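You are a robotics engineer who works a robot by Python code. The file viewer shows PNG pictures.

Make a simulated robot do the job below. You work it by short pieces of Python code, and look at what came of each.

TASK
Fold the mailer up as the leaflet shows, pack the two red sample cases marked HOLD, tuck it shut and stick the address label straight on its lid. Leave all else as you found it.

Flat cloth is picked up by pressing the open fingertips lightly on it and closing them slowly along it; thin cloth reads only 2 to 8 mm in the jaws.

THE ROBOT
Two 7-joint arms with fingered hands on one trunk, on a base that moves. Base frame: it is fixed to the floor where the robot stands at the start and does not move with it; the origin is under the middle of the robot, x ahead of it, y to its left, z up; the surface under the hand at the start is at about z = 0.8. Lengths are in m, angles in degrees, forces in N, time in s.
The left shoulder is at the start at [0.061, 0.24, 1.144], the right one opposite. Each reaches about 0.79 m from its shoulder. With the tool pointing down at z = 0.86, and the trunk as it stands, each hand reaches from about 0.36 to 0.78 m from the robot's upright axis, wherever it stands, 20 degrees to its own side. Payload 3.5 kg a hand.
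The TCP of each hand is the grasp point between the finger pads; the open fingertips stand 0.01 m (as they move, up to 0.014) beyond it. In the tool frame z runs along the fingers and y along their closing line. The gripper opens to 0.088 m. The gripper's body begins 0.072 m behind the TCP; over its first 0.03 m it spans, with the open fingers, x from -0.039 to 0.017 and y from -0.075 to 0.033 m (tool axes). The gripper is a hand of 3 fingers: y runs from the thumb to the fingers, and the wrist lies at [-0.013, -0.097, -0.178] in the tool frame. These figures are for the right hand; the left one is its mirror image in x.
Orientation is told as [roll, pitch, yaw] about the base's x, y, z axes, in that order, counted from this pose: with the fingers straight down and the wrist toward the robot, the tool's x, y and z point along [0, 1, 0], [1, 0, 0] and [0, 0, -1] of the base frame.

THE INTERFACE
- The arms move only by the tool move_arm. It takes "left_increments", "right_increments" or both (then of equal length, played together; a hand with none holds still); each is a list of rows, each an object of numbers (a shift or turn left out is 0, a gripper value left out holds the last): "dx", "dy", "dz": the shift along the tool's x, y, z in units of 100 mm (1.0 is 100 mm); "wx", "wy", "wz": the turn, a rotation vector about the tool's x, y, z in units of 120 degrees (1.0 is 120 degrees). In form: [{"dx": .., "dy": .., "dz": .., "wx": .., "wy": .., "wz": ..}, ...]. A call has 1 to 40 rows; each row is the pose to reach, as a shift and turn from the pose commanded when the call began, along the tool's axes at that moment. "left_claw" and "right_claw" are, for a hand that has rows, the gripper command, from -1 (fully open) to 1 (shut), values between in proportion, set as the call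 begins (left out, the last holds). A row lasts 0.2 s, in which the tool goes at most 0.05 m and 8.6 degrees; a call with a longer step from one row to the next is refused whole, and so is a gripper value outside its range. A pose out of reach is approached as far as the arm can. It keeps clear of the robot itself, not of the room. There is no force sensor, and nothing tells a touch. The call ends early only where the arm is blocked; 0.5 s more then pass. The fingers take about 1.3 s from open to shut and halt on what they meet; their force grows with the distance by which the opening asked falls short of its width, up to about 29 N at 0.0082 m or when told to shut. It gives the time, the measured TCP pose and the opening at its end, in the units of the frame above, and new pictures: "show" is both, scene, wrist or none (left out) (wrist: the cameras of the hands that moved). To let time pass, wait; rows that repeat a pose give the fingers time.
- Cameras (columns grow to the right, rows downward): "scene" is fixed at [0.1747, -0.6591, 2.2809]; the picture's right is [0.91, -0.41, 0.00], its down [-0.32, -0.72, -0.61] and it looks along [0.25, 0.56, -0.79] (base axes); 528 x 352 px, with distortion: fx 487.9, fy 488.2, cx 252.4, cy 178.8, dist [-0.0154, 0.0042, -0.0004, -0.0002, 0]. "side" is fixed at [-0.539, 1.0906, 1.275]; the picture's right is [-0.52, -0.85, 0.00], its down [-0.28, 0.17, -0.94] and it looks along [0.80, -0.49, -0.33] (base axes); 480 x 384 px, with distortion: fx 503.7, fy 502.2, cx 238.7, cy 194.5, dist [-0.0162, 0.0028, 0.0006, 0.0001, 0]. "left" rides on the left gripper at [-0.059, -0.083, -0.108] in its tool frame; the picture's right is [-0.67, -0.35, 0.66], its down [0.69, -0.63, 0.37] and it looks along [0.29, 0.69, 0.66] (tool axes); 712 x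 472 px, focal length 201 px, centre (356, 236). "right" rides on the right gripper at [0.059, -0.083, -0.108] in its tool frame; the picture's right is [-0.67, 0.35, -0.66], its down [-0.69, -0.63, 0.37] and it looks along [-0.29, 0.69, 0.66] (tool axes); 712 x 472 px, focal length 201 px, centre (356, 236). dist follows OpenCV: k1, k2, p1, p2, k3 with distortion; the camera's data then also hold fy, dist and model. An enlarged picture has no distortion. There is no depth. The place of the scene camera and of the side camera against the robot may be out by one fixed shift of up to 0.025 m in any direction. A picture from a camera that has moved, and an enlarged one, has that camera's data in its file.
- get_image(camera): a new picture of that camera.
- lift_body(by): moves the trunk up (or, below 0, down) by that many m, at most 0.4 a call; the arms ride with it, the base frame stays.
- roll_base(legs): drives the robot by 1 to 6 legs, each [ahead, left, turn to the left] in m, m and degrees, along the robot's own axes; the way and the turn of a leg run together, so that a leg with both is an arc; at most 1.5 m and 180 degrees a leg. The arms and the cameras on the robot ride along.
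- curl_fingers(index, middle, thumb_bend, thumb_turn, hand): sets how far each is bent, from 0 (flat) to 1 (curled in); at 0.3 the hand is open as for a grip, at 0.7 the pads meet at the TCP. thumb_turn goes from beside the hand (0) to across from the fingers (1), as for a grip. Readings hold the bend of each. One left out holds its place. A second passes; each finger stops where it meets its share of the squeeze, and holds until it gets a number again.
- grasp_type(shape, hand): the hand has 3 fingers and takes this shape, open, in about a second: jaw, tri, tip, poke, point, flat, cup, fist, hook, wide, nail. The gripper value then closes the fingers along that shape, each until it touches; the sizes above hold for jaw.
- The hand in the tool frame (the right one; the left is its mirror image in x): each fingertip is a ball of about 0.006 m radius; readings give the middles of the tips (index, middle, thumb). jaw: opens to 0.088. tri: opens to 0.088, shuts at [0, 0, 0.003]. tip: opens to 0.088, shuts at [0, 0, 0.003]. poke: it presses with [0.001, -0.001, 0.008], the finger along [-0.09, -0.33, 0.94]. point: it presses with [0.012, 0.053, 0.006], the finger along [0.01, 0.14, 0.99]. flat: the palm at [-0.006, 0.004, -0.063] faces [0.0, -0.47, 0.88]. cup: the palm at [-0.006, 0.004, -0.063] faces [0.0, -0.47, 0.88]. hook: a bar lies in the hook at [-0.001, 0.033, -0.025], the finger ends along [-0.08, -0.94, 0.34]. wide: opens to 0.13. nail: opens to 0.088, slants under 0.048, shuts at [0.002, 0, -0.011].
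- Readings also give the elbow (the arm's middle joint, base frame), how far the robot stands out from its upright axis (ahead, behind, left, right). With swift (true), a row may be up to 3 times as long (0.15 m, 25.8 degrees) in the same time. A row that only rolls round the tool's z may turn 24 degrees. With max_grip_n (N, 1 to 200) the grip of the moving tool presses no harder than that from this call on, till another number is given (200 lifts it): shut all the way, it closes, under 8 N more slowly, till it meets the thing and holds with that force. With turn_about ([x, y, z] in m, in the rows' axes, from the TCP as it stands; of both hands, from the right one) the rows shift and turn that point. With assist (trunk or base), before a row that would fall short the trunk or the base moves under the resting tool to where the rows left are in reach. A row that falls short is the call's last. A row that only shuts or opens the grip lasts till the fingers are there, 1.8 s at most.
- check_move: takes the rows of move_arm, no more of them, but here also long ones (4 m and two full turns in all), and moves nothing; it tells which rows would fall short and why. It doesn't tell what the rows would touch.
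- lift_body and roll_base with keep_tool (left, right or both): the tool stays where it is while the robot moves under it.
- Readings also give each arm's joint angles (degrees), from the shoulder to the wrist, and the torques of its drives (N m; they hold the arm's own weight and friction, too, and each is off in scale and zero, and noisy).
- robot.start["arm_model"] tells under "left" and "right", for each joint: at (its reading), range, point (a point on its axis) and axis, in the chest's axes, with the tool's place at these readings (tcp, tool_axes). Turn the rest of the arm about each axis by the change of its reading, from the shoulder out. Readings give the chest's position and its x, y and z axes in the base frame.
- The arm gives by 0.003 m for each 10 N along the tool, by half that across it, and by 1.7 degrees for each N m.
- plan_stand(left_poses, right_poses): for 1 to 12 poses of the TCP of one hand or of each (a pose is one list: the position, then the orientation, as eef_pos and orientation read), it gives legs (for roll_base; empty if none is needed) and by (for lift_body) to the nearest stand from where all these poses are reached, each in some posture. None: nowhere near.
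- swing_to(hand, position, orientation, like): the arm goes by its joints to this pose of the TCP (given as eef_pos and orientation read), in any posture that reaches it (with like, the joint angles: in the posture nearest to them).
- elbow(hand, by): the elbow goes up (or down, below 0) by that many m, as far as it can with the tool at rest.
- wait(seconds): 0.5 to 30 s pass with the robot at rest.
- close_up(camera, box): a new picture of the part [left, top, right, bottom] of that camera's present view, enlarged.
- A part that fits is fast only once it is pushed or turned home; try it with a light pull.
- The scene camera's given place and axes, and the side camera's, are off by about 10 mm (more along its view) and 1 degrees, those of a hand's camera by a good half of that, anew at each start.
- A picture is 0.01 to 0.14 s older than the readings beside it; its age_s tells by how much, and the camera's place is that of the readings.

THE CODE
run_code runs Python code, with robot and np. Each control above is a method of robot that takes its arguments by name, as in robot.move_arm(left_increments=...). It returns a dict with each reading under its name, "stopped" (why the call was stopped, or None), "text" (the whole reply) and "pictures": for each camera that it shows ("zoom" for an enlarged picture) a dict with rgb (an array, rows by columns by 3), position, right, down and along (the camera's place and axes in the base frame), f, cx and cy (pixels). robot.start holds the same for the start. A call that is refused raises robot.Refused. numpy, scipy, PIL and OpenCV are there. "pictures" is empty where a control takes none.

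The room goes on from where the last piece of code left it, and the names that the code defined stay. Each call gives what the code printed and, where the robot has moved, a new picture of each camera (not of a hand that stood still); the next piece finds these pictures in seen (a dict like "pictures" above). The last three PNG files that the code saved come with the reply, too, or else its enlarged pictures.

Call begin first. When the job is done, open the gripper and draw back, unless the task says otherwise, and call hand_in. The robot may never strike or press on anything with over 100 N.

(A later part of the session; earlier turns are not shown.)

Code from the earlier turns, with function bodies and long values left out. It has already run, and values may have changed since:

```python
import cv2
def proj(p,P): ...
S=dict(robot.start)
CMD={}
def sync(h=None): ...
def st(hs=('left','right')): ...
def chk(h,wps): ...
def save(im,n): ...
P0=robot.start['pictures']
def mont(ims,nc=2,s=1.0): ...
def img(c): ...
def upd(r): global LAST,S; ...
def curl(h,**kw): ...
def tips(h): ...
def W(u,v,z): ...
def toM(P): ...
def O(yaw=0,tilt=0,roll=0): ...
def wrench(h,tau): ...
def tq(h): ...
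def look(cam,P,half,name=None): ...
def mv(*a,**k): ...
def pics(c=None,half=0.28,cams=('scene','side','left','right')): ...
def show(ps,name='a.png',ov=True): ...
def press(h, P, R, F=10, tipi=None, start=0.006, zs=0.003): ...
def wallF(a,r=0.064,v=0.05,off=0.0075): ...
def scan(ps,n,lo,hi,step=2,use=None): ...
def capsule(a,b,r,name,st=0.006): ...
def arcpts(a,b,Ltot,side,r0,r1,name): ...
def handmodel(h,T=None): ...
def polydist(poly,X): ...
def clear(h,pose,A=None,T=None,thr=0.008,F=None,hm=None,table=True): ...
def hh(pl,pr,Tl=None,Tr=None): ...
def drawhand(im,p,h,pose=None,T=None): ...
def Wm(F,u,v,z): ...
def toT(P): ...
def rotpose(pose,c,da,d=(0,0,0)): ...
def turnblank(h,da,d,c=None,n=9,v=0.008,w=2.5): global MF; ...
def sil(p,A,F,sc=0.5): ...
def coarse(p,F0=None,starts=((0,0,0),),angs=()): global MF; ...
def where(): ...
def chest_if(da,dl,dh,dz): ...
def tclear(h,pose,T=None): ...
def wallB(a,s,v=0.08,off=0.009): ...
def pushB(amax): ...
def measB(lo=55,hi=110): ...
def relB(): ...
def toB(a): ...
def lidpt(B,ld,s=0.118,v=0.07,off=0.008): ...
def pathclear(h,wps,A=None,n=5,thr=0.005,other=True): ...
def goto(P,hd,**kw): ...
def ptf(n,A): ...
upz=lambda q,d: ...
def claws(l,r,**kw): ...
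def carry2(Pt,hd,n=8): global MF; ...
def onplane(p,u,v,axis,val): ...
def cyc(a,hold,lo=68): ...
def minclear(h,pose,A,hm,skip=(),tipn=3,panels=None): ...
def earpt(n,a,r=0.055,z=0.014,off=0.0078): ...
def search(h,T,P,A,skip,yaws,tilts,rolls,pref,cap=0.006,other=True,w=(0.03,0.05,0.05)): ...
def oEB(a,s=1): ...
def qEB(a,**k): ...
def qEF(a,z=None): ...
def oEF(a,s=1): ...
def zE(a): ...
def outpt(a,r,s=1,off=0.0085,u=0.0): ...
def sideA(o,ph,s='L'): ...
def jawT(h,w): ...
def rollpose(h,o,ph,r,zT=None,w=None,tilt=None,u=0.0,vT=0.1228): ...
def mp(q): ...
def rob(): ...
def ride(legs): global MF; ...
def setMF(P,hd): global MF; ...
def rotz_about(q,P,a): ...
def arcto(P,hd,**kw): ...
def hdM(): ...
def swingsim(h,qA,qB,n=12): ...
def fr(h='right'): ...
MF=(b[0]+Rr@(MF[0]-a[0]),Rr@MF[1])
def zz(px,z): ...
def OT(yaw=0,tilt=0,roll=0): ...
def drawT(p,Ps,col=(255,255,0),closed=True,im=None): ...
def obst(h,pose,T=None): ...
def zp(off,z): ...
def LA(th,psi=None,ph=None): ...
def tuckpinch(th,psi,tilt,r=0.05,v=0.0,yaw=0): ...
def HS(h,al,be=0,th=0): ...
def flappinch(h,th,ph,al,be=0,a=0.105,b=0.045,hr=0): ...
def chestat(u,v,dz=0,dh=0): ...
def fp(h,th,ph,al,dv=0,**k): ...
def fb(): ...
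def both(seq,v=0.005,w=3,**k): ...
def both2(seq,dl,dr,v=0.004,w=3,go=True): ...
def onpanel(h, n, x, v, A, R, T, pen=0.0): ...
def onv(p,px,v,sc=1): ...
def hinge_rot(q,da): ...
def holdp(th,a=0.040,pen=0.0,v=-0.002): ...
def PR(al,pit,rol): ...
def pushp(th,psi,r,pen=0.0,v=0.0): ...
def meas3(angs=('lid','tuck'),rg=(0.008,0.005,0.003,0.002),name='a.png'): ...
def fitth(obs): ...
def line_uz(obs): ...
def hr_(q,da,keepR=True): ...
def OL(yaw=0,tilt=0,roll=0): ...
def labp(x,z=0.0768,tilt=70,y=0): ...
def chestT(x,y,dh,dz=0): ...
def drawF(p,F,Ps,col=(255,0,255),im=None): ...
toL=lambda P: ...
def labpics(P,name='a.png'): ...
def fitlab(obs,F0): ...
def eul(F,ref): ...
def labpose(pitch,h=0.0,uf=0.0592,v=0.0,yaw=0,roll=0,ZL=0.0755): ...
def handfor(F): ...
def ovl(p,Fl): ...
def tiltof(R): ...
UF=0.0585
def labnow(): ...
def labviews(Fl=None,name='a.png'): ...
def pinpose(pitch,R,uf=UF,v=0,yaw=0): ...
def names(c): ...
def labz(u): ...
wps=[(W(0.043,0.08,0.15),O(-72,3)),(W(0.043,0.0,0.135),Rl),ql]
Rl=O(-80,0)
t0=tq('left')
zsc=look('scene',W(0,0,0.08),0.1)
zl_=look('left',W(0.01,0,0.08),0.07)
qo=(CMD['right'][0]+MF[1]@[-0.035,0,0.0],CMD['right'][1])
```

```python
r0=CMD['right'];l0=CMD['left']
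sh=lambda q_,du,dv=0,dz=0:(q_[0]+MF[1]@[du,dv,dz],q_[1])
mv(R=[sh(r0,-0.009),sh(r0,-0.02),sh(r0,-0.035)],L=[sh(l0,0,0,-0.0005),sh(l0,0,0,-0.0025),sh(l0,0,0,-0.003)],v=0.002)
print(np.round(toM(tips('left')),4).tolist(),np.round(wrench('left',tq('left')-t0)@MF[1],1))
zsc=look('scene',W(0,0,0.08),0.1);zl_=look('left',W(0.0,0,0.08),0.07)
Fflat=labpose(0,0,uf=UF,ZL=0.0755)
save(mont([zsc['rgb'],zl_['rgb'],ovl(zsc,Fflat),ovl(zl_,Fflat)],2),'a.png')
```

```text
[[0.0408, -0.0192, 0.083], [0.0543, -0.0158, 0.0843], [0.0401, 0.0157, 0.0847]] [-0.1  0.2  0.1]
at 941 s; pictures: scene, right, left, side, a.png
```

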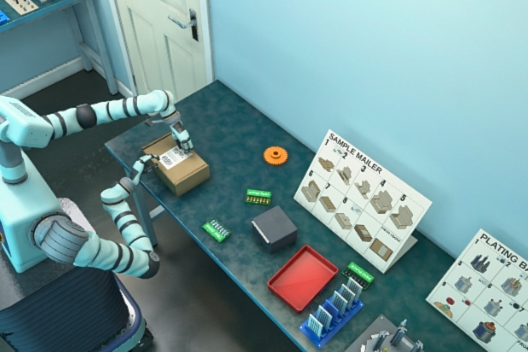

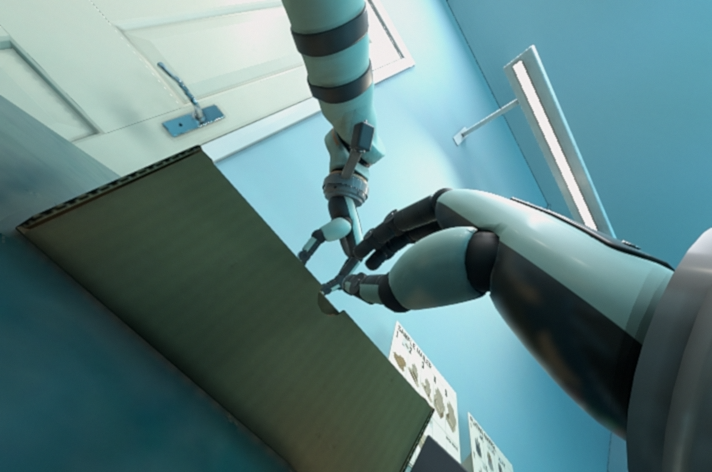

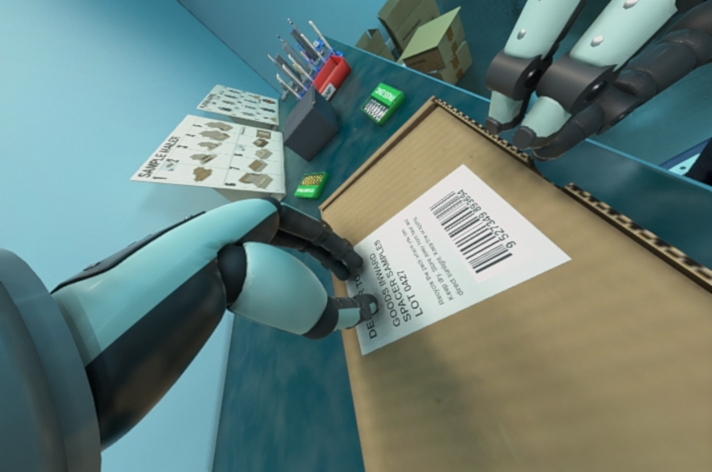

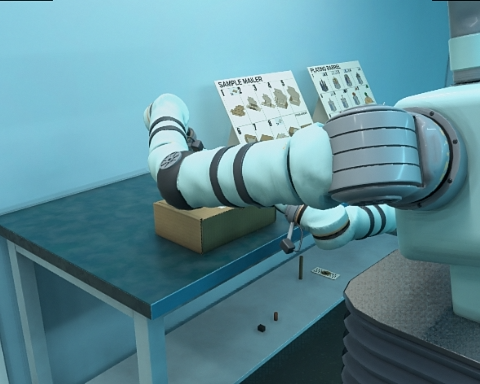

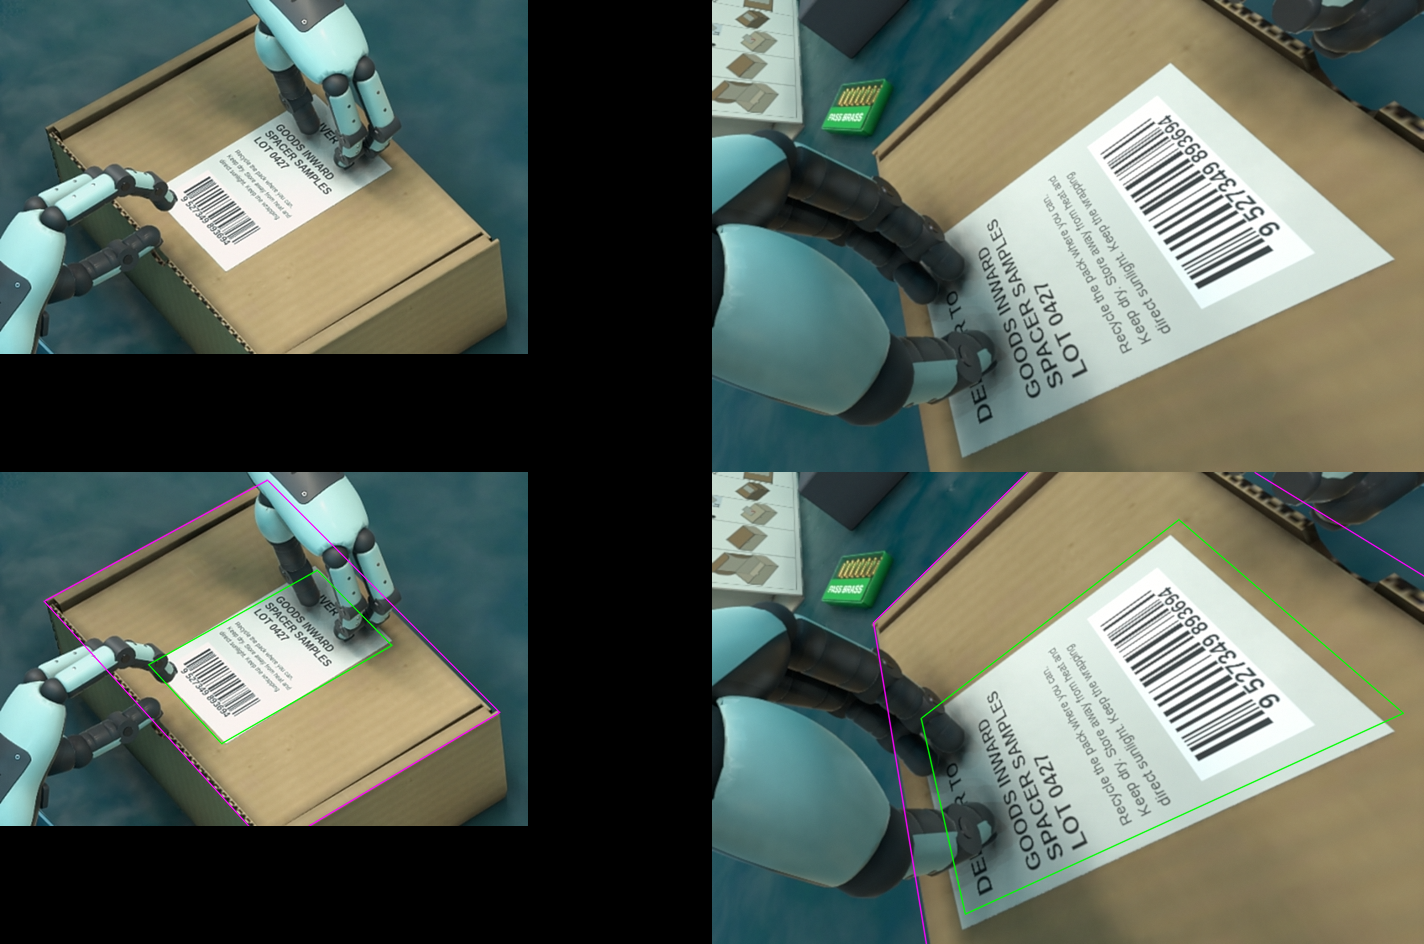

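```python
r1=CMD['right']
wr=[sh(r1,-0.03,0,0.005),sh(r1,-0.07,-0.06,0.05)]
chk('right',wr);pathclear('right',wr,other=False)
mv(R=wr,v=0.02)
mv(L=[sh(CMD['left'],0,0,0.01)],v=0.005)
mv(L=[(W(0.06,0.07,0.15),O(-75,0))],v=0.025)
zsc=look('scene',W(0,0,0.075),0.115);zl_=look('left',W(0.0,0,0.075),0.1)
def rectify(p,zt=0.8745,s=3000,hu=0.09,hv=0.13):
    uu,vv=np.meshgrid(np.linspace(hu,-hu,int(2*hu*s)),np.linspace(hv,-hv,int(2*hv*s)),indexing='ij')
    P=MF[0]+np.c_[uu.ravel(),vv.ravel(),np.full(uu.size,zt-0.8)]@MF[1].T
    m=proj(p,P).reshape(uu.shape+(2,)).astype(np.float32)
    return cv2.remap(p['rgb'],m[...,0],m[...,1],cv2.INTER_CUBIC)
zsc=look('scene',W(0,0,0.075),0.14)
save(mont([rectify(zsc),rectify(img('left'))],2),'a.png')
```

```text
every row is in reach
right fingertips at the last pose, as now bent (base frame): [[0.288, 0.492, 0.963], [0.293, 0.479, 0.964], [0.28, 0.481, 0.939]]
 seg 0 [] (999,)
 seg 1 [] (999,)
at 945 s; pictures: scene, right, left, side, a.png
```

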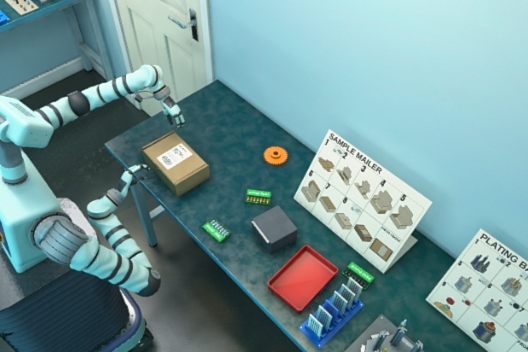

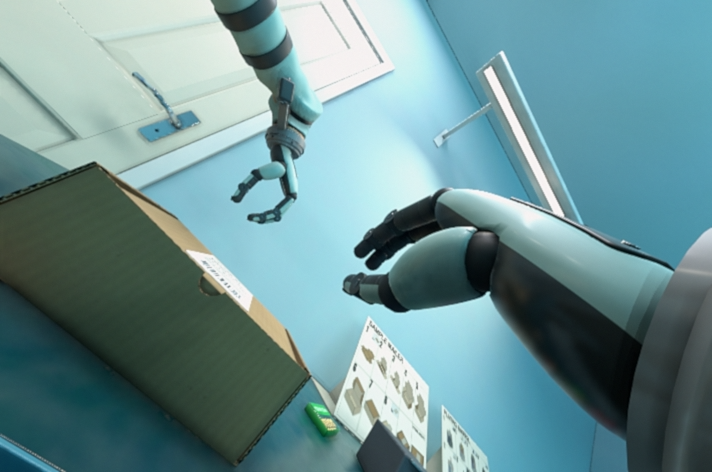

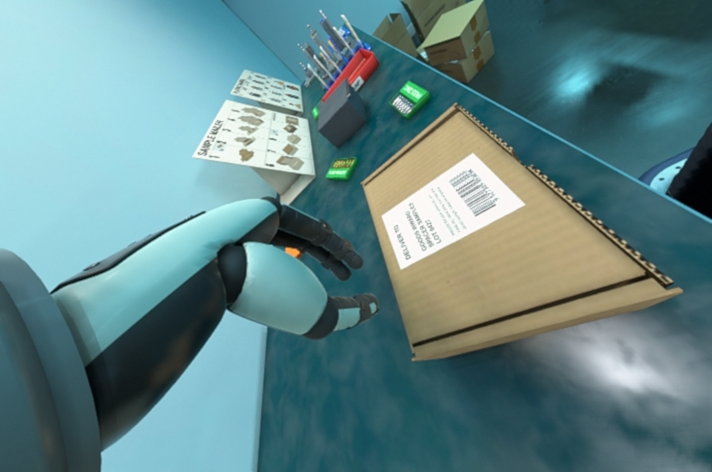

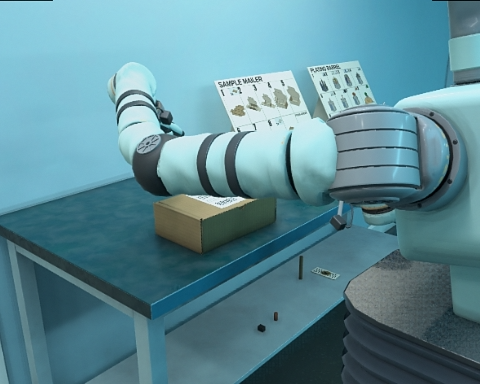

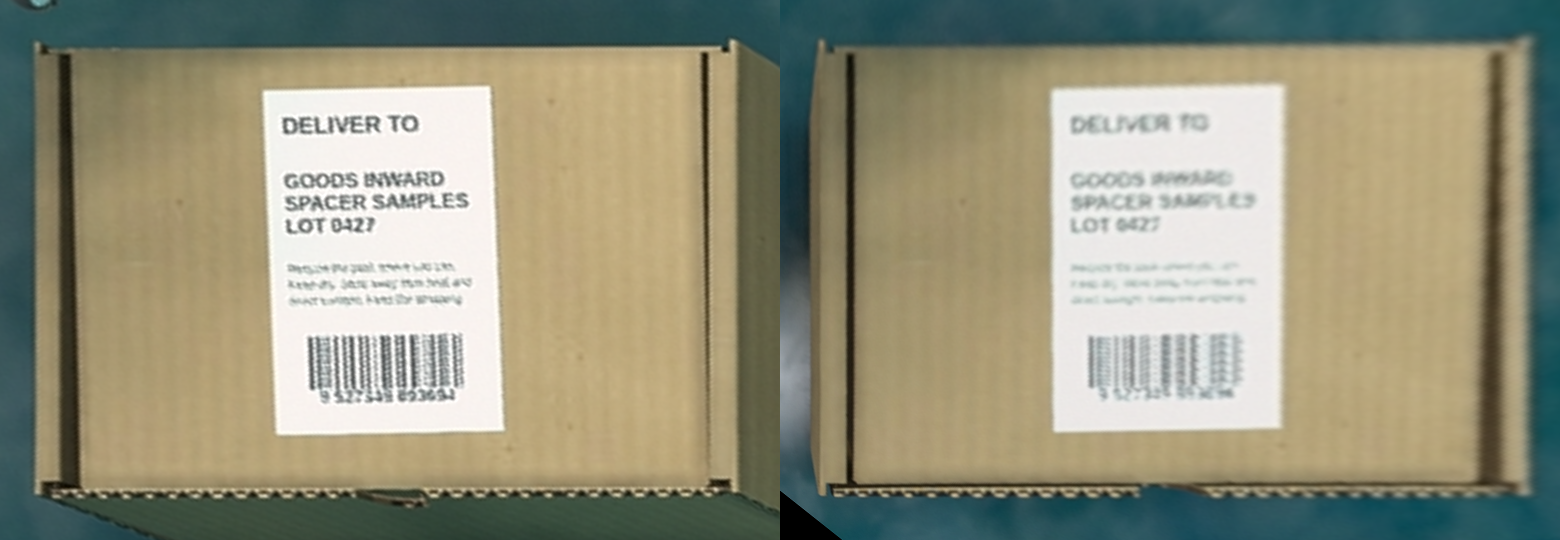

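```python
def presslid(u,v,Rl,Fmax=11,hold=1.0,zmin=0.074):
    global t0
    mv(L=(W(u,v,0.102),Rl),v=0.02,w=5);sync('left');mv(L=(W(u,v,0.091),Rl),v=0.006);t0=tq('left');z_=0.091;log=[]
    while z_>zmin:
        z_-=0.003 if z_>0.089 else 0.0015
        mv(L=(W(u,v,z_),Rl),v=0.003);F=wrench('left',tq('left')-t0)@MF[1];log.append((round(z_,4),round(float(toM(tips('left'))[:,2].min()),4),round(float(F[2]),1)))
        if -F[2]>Fmax: break
    upd(robot.wait(seconds=hold));print((u,v),log,'end F',np.round(wrench('left',tq('left')-t0)@MF[1],1),np.round(toM(tips('left')),4).tolist())
Rl=O(-80,0)
mv(L=(W(0.02,0.02,0.125),Rl),v=0.025)
presslid(0.0,0.0,Rl)
zsc=look('scene',W(0,0,0.075),0.115);zl_=look('left',W(-0.02,0,0.075),0.08);zr=look('right',W(-0.07,0,0.06),0.1)
save(mont([zsc['rgb'],zl_['rgb'],zr['rgb']],2),'a.png')
```

```text
(0.0, 0.0) [(0.088, 0.0852, -0.6), (0.0865, 0.0844, -0.6), (0.085, 0.0814, -0.6), (0.0835, 0.0799, -0.5), (0.082, 0.0822, -3.1), (0.0805, 0.0818, -6.3), (0.079, 0.0817, -8.3), (0.0775, 0.0813, -12.3)] end F [ -3.1   1.8 -10.8] [[-0.0048, -0.0169, 0.0818], [0.0097, -0.0129, 0.0813], [-0.0053, 0.0158, 0.0824]]
at 954 s; pictures: scene, left, side, a.png
```

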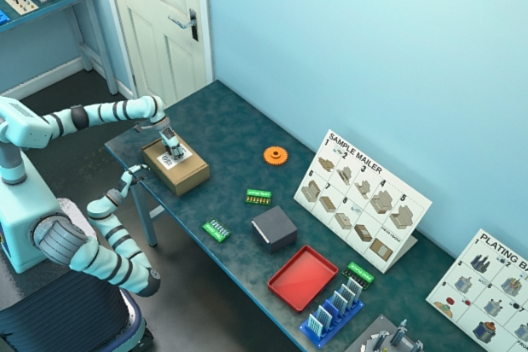

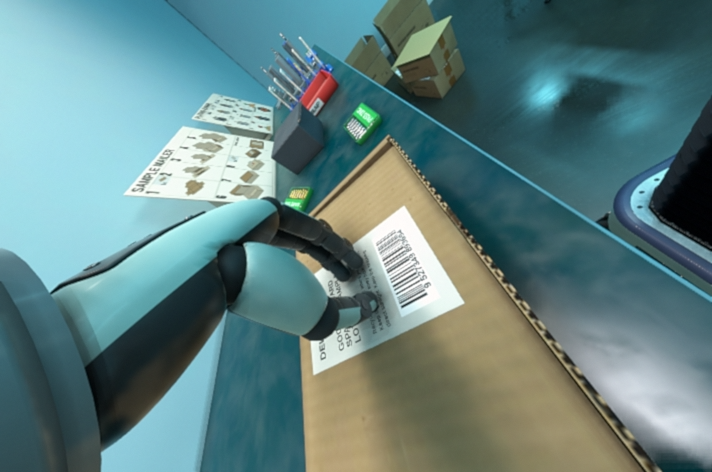

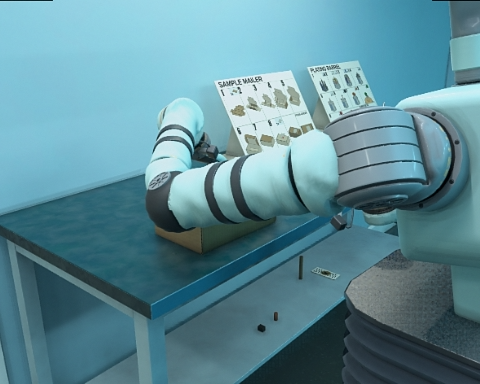

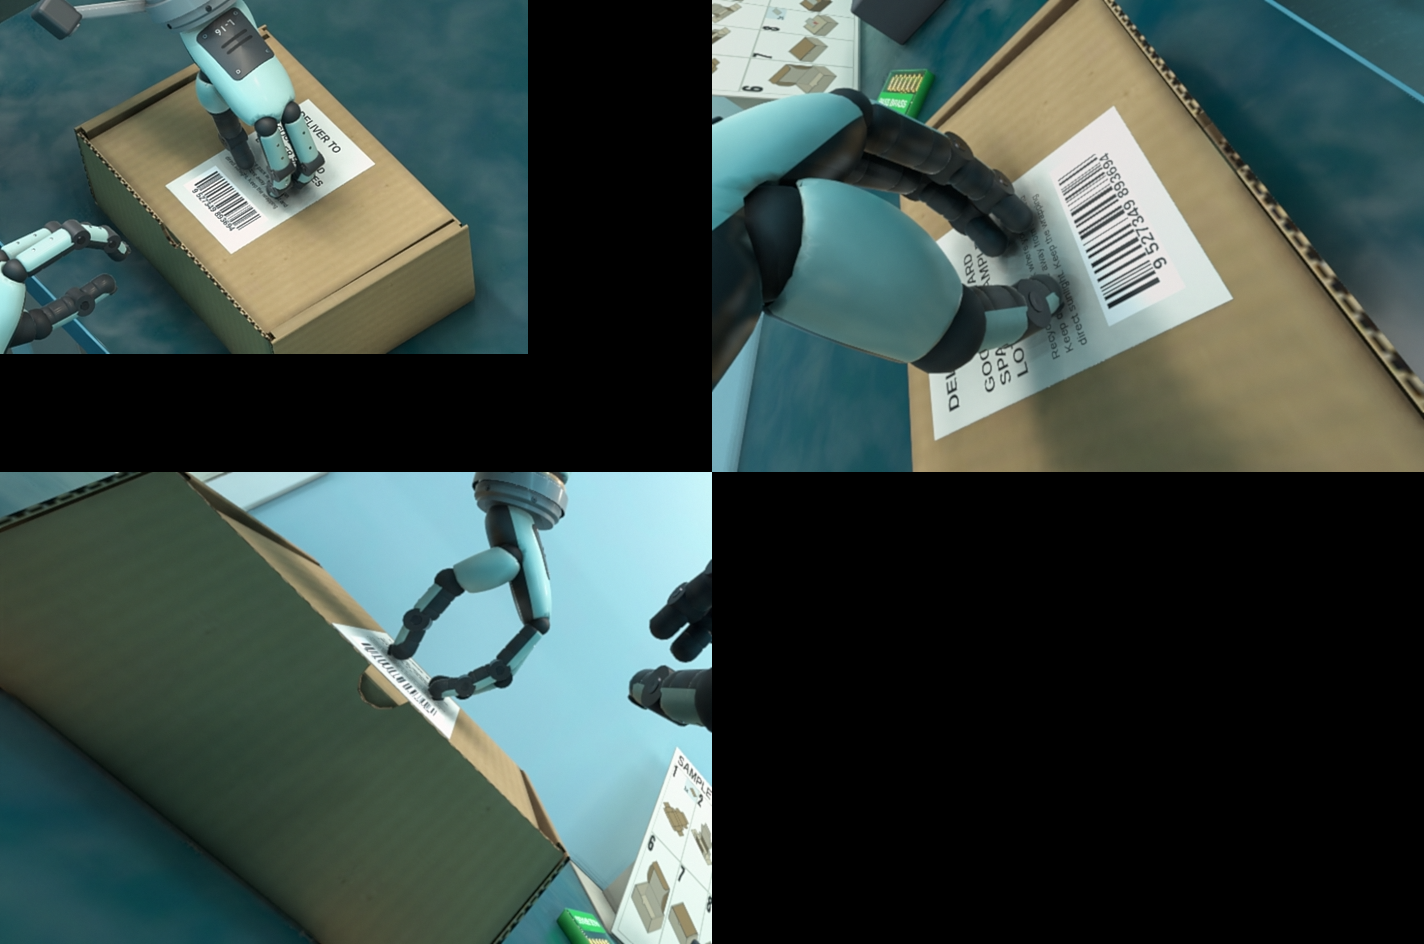

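```python
chk('left',[(W(u,v,0.09),Rl) for u,v in ((-0.041,0.014),(-0.041,-0.011),(0.043,-0.011),(0.043,0.014))])
for u,v in ((-0.041,0.014),(-0.041,-0.011),(-0.02,0.0),(0.001,-0.012),(0.001,0.015),(0.022,0.0),(0.043,-0.010),(0.043,0.015)):
    mv(L=(np.r_[CMD['left'][0][:2],0.8+0.1],Rl),v=0.008)
    presslid(u,v,Rl,Fmax=10,hold=0.8)
mv(L=(np.r_[CMD['left'][0][:2],0.8+0.1],Rl),v=0.008)
mv(L=[(W(0.06,0.07,0.15),O(-75,0))],v=0.025)
zsc=look('scene',W(0,0,0.075),0.14)
save(mont([rectify(zsc),rectify(img('left'))],2),'a.png')
```

```text
every row is in reach
left fingertips at the last pose, as now bent (base frame): [[0.445, 0.589, 0.888], [0.457, 0.596, 0.888], [0.435, 0.62, 0.889]]
(-0.041, 0.014) [(0.088, 0.0838, 0.0), (0.0865, 0.0828, -0.6), (0.085, 0.0814, -0.8), (0.0835, 0.0807, -1.0), (0.082, 0.0792, -1.9), (0.0805, 0.0788, -5.9), (0.079, 0.08, -9.0), (0.0775, 0.08, -11.7)] end F [  0.2  -0.2 -10.6] [[-0.043, -0.0033, 0.081], [-0.0294, 0.0002, 0.0801], [-0.0437, 0.0297, 0.0812]]
(-0.041, -0.011) [(0.088, 0.0859, 0.8), (0.0865, 0.0855, 1.5), (0.085, 0.0843, 0.5), (0.0835, 0.0825, 0.6), (0.082, 0.0811, 0.6), (0.0805, 0.081, -0.4), (0.079, 0.0806, -5.4), (0.0775, 0.0802, -8.7), (0.076, 0.0793, -13.5)] end F [ -1.5   1.5 -12.6] [[-0.0431, -0.0262, 0.08], [-0.0302, -0.0237, 0.08], [-0.0442, 0.0079, 0.0802]]
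(-0.02, 0.0) [(0.088, 0.0859, -1.3), (0.0865, 0.0843, -1.1), (0.085, 0.0822, -1.4), (0.0835, 0.0813, -1.8), (0.082, 0.081, -6.4), (0.0805, 0.0795, -9.5), (0.079, 0.0795, -13.0)] end F [  1.   -1.2 -10.8] [[-0.022, -0.0162, 0.0796], [-0.0088, -0.0156, 0.0799], [-0.0229, 0.0148, 0.0805]]
(0.001, -0.012) [(0.088, 0.0828, 0.0), (0.0865, 0.081, -1.1), (0.085, 0.0808, -4.0), (0.0835, 0.0806, -7.3), (0.082, 0.0808, -7.6), (0.0805, 0.0807, -11.9)] end F [ -1.1  -0.1 -10.6] [[-0.0024, -0.0283, 0.0813], [0.0119, -0.0251, 0.0803], [-0.0028, 0.0051, 0.0814]]
(0.001, 0.015) [(0.088, 0.0846, -1.1), (0.0865, 0.0832, -0.7), (0.085, 0.0829, -1.4), (0.0835, 0.0812, -0.8), (0.082, 0.081, -4.7), (0.0805, 0.0809, -7.4), (0.079, 0.0808, -11.4)] end F [ -0.   -0.1 -10.7] [[-0.0018, -0.0022, 0.0818], [0.0123, 0.0015, 0.082], [-0.0026, 0.0302, 0.0809]]
(0.022, 0.0) [(0.088, 0.0832, -0.4), (0.0865, 0.0828, -0.6), (0.085, 0.0815, -0.9), (0.0835, 0.0813, -2.2), (0.082, 0.0818, -6.1), (0.0805, 0.0826, -10.7)] end F [  1.3  -0.9 -10.1] [[0.021, -0.016, 0.0826], [0.0354, -0.0122, 0.0828], [0.0206, 0.018, 0.0833]]
(0.043, -0.01) [(0.088, 0.0846, 0.2), (0.0865, 0.0831, -0.4), (0.085, 0.0815, -2.8), (0.0835, 0.0826, -4.7), (0.082, 0.083, -6.9), (0.0805, 0.0829, -10.2)] end F [  1.8  -2.8 -10.8] [[0.0399, -0.0263, 0.0829], [0.054, -0.0232, 0.0825], [0.0397, 0.006, 0.0821]]
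(0.043, 0.015) [(0.088, 0.0848, -1.2), (0.0865, 0.0837, -1.1), (0.085, 0.0834, -1.2), (0.0835, 0.0832, -4.3), (0.082, 0.083, -8.6), (0.0805, 0.0815, -10.4)] end F [ 3.  -2.8 -9.3] [[0.04, -0.001, 0.0819], [0.0544, 0.0028, 0.0812], [0.0394, 0.0326, 0.082]]
at 1014 s; pictures: scene, left, side, a.png
```

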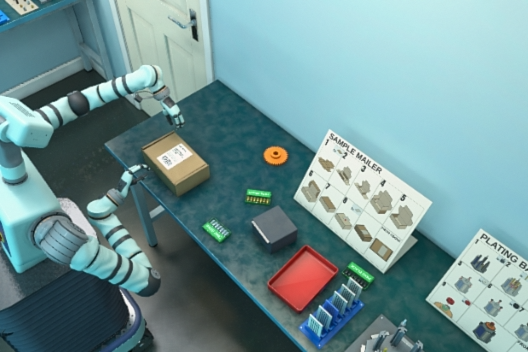

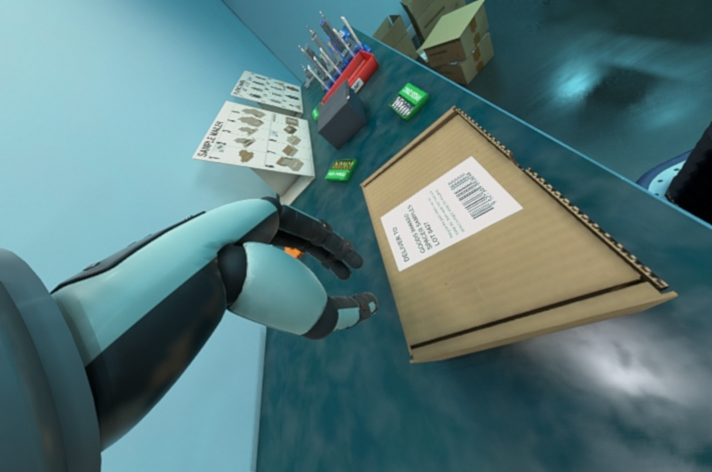

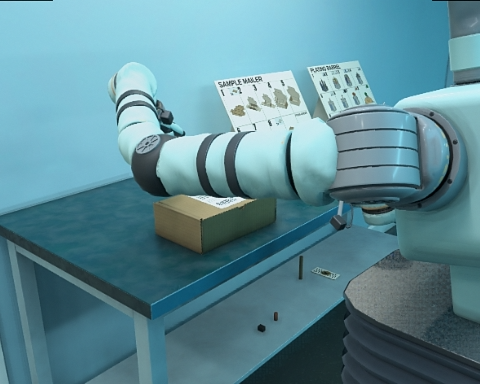

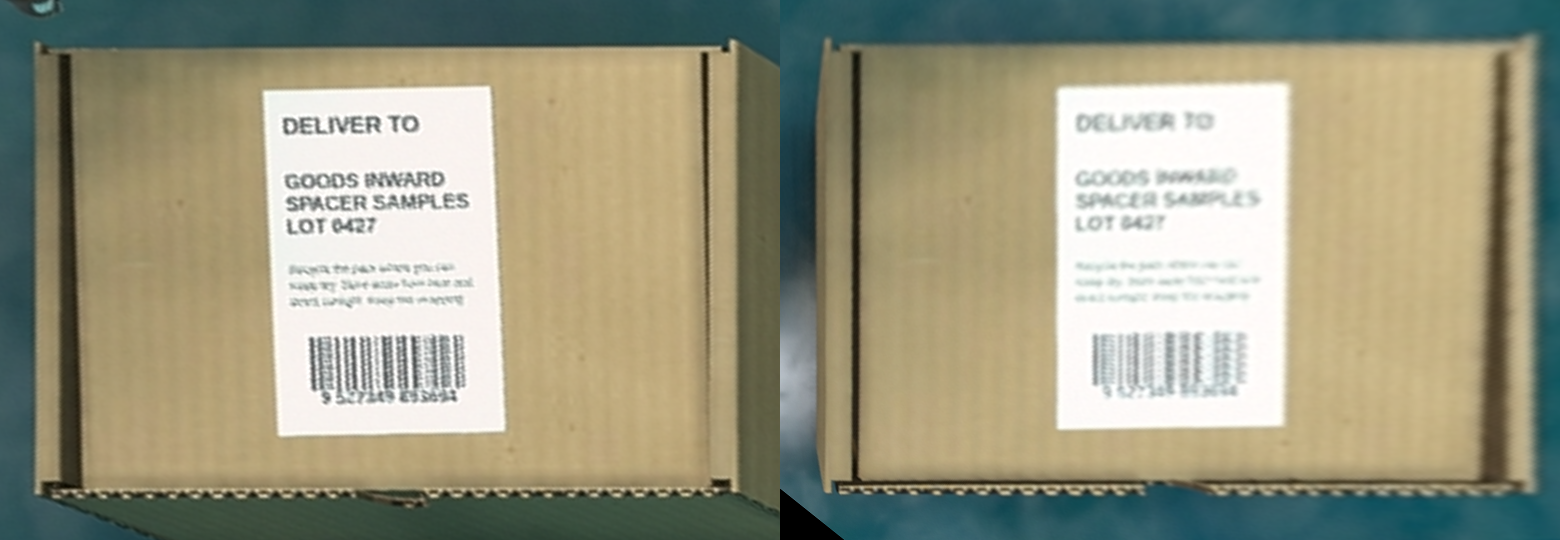

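```python
before=rectify(zsc)
mv(L=(W(0.0,0.02,0.125),Rl),v=0.025)
presslid(-0.035,-0.004,Rl,Fmax=2.8,hold=0.5)
l0=CMD['left']
for dv in (0.003,0.006,0.009):
    mv(L=sh(l0,0,dv,0),v=0.001);print(dv,np.round(toM(tips('left')),4).tolist(),np.round(wrench('left',tq('left')-t0)@MF[1],1))
mv(L=sh(CMD['left'],0,0,0.018),v=0.006)
mv(L=[(W(0.06,0.07,0.15),O(-75,0))],v=0.025)
zsc=look('scene',W(0,0,0.075),0.14);after=rectify(zsc)
d=np.clip(np.abs(after.astype(int)-before.astype(int))*3,0,255).astype(np.uint8)
save(mont([before,after,d],2),'a.png')
```

```text
(-0.035, -0.004) [(0.088, 0.0813, 0.1), (0.0865, 0.0812, 0.4), (0.085, 0.0782, -0.4), (0.0835, 0.0791, -0.8), (0.082, 0.0798, -3.9)] end F [ 0.8 -0.1 -4.2] [[-0.0374, -0.0209, 0.0809], [-0.0234, -0.018, 0.08], [-0.0375, 0.0125, 0.0803]]
0.003 [[-0.0381, -0.0183, 0.0802], [-0.0233, -0.0161, 0.0788], [-0.0385, 0.0152, 0.0794]] [ 2.4  0.7 -5.3]
0.006 [[-0.0384, -0.0151, 0.0805], [-0.0245, -0.012, 0.0796], [-0.0393, 0.017, 0.0801]] [ 0.8  2.1 -4.9]
0.009 [[-0.0372, -0.0116, 0.081], [-0.0224, -0.0091, 0.081], [-0.0373, 0.0221, 0.0811]] [-0.3  2.6 -2.2]
at 1026 s; pictures: scene, left, side, a.png
```

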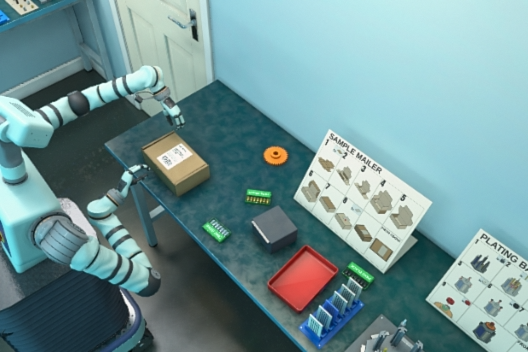

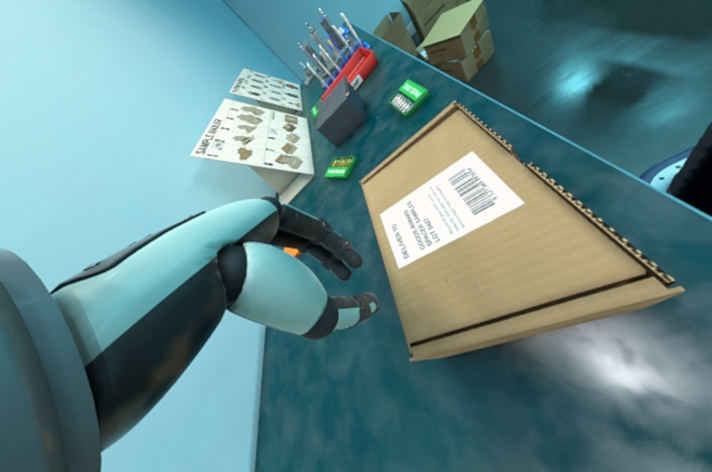

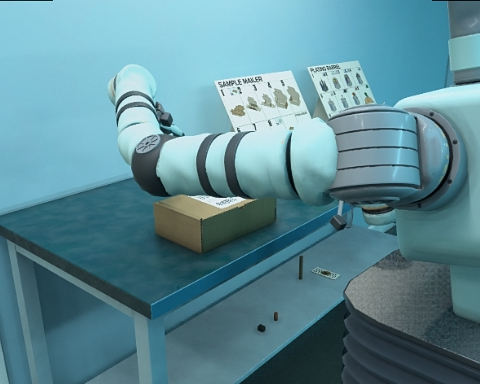

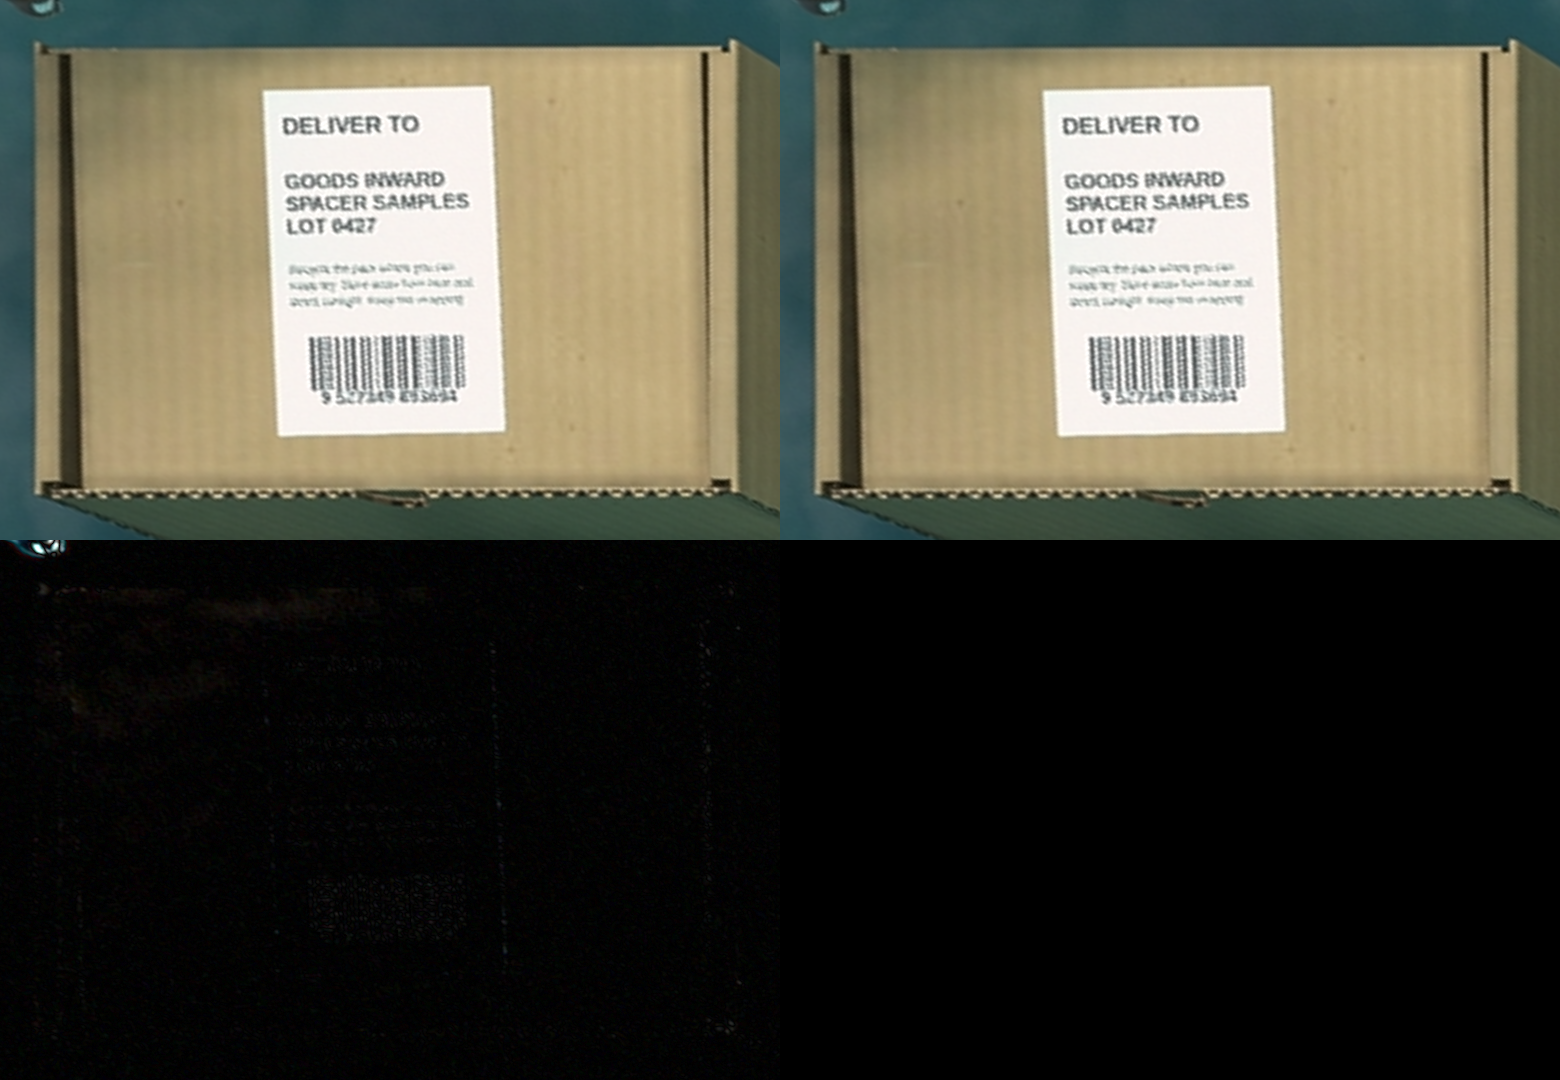

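```python
sync()
wl=[(W(0.0,0.17,0.2),O(-62,5)),(W(-0.08,0.27,0.25),O(-50,10))]
wr=[sh(CMD['right'],-0.02,-0.10,0.09)]
chk('left',wl);chk('right',wr)
pathclear('left',wl);pathclear('right',wr)
print(type(P0), list(P0.keys()) if isinstance(P0,dict) else len(P0))
```

```text
every row is in reach
left fingertips at the last pose, as now bent (base frame): [[0.269, 0.806, 1.049], [0.276, 0.817, 1.049], [0.244, 0.829, 1.044]]
right hand would fall short: row 1 (row 1: joint 4 at its end (1 is at the shoulder); short by 0.089 m and 0.0 degrees; the last pose is in reach with the trunk moved by 0.1 m; with assist the robot looks for a place from which the rows are in reach)
right fingertips at the last pose, as now bent (base frame): [[0.295, 0.39, 1.052], [0.3, 0.377, 1.054], [0.287, 0.379, 1.029]]
 seg 0 [] (207, 'index', 'index')
 seg 1 [] (245, 'index', 'index')
 seg 0 [] (218, 'index', 'indextip')
<class 'dict'> ['scene', 'right', 'left', 'side']
at 1026 s; pictures: scene, side
```

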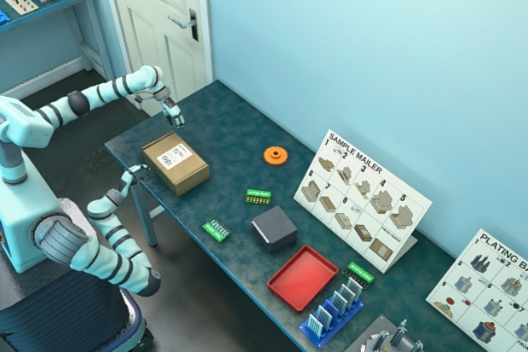

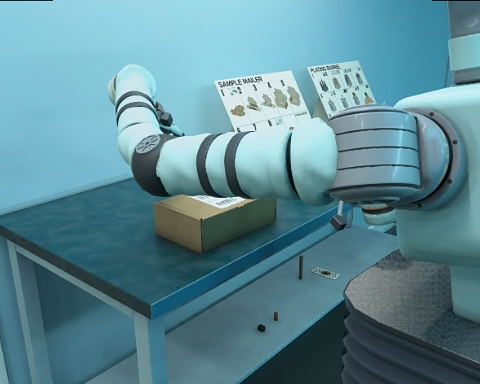

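```python
mv(L=wl,v=0.03,w=5)
upd(robot.lift_body(by=0.12));sync();st()
print(mp(CMD['left']),mp(CMD['right']))
claws(-1,-1,max_grip_n=200)
upd(robot.wait(seconds=3))
s1=img('scene');d1=img('side')
save(mont([P0['scene']['rgb'],s1['rgb'],P0['side']['rgb'],d1['rgb']],2,1.5),'a.png')
dd=np.clip(np.abs(s1['rgb'].astype(int)-P0['scene']['rgb'].astype(int))*3,0,255).astype(np.uint8)
save(mont([dd],1,2.0),'b.png')
```

```text
left p [0.2575 0.8197 1.1685] o [0.1, -10.4, -34.4] w 0.0213 err(mm) [0. 0. 0.] rot [0. 0. 0.] q [53.4, 76.7, -24.5, 99.1, 126.3, -79.2, 4.7]
right p [0.2801 0.4834 1.0637] o [-19.2, -66.9, 37.1] w 0.0132 err(mm) [0. 0. 0.] rot [0. 0. 0.] q [2.7, 6.7, -39.7, 126.9, -56.5, -44.0, 61.3]
[-0.08    0.2706  0.3685] [-0.1475 -0.0597  0.2637]
at 1041 s; pictures: scene, right, left, side, a.png, b.png
```

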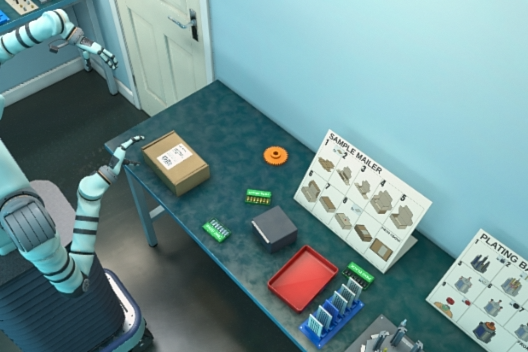

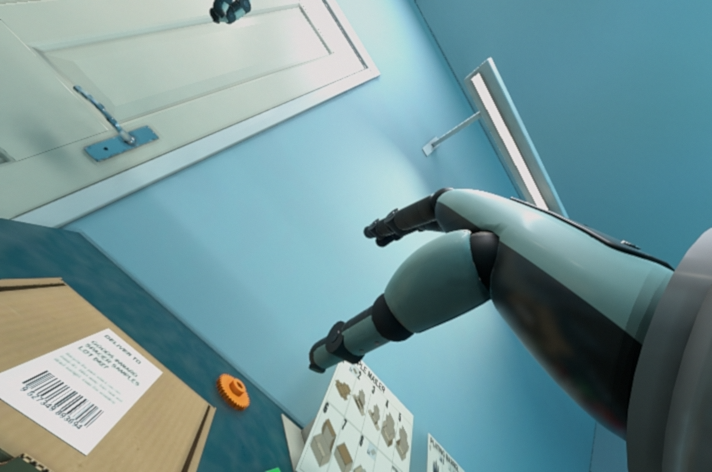

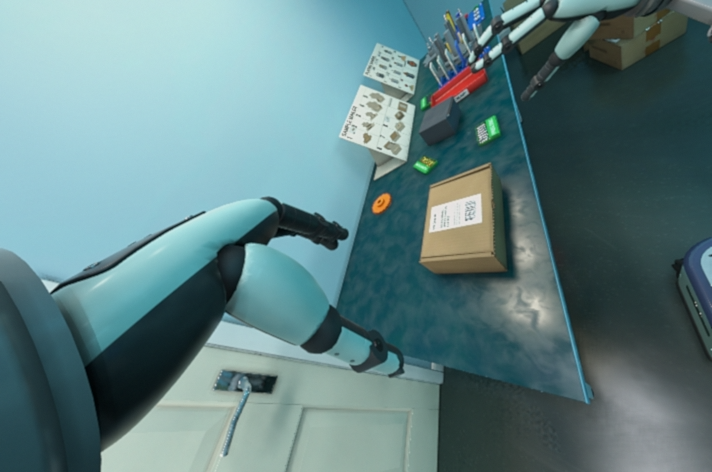

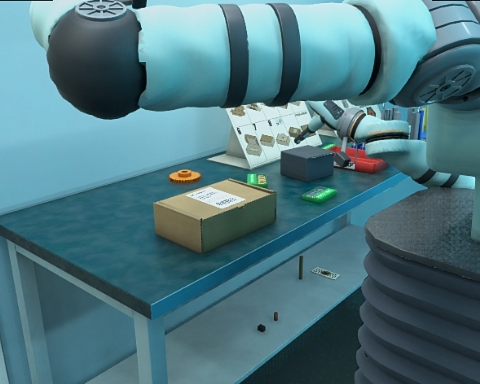

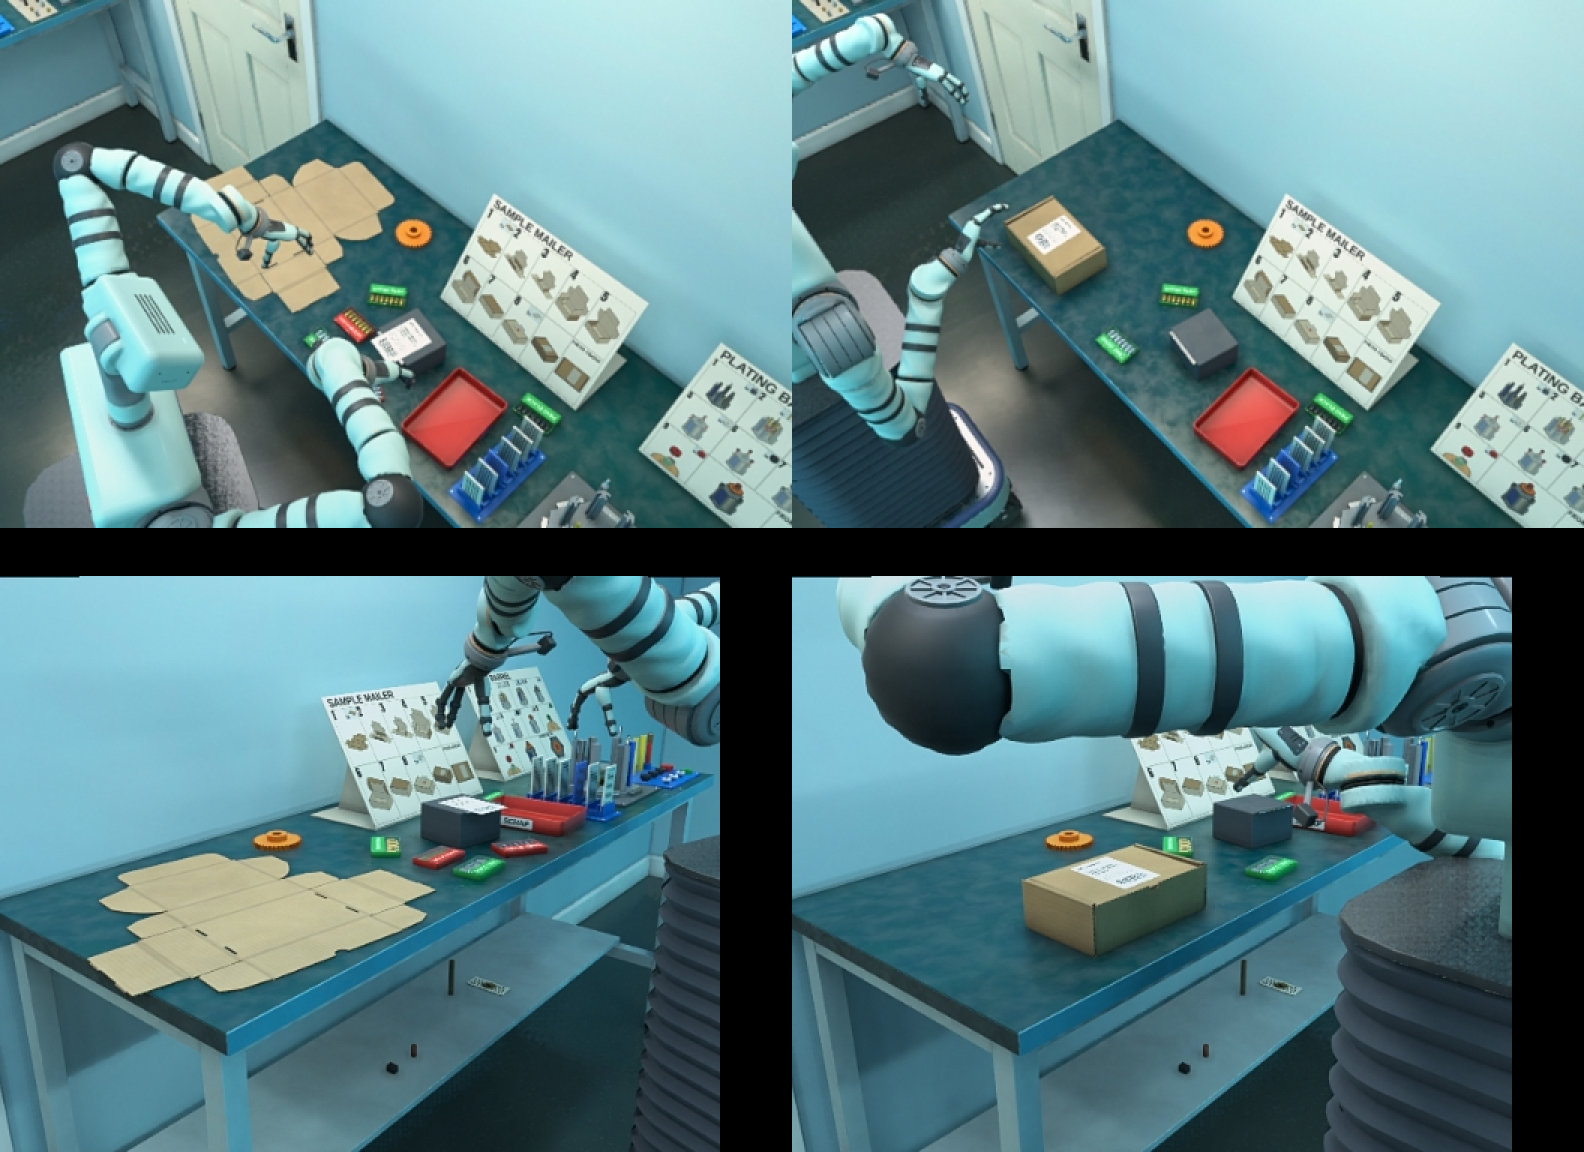

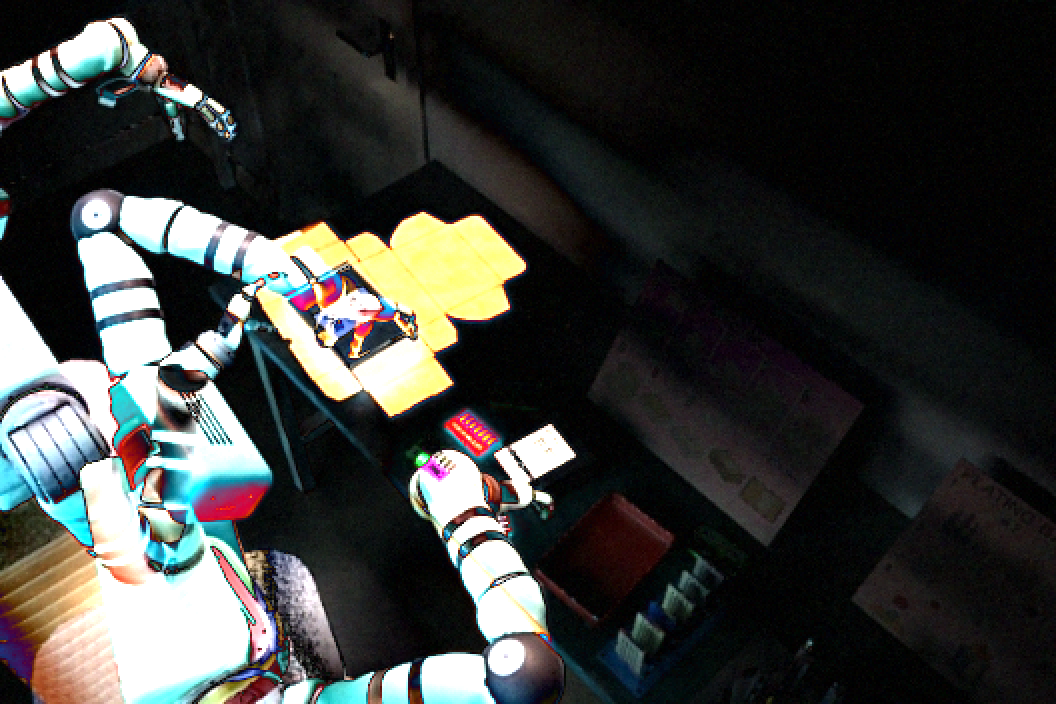

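```python
upd(robot.wait(seconds=5))
save(mont([look('scene',W(0,0,0.05),0.13)['rgb'],look('side',W(0,0,0.045),0.11)['rgb'],look('left',W(0,0,0.05),0.12)['rgb']],2),'a.png')
print(S['left_grip_width'],S['right_grip_width'],np.round(toM(tips('right')),3).tolist())
```

```text
0.0818 0.0869 [[-0.129, -0.05, 0.305], [-0.126, -0.063, 0.309], [-0.166, -0.069, 0.217]]
at 1051 s; pictures: scene, side, a.png
```

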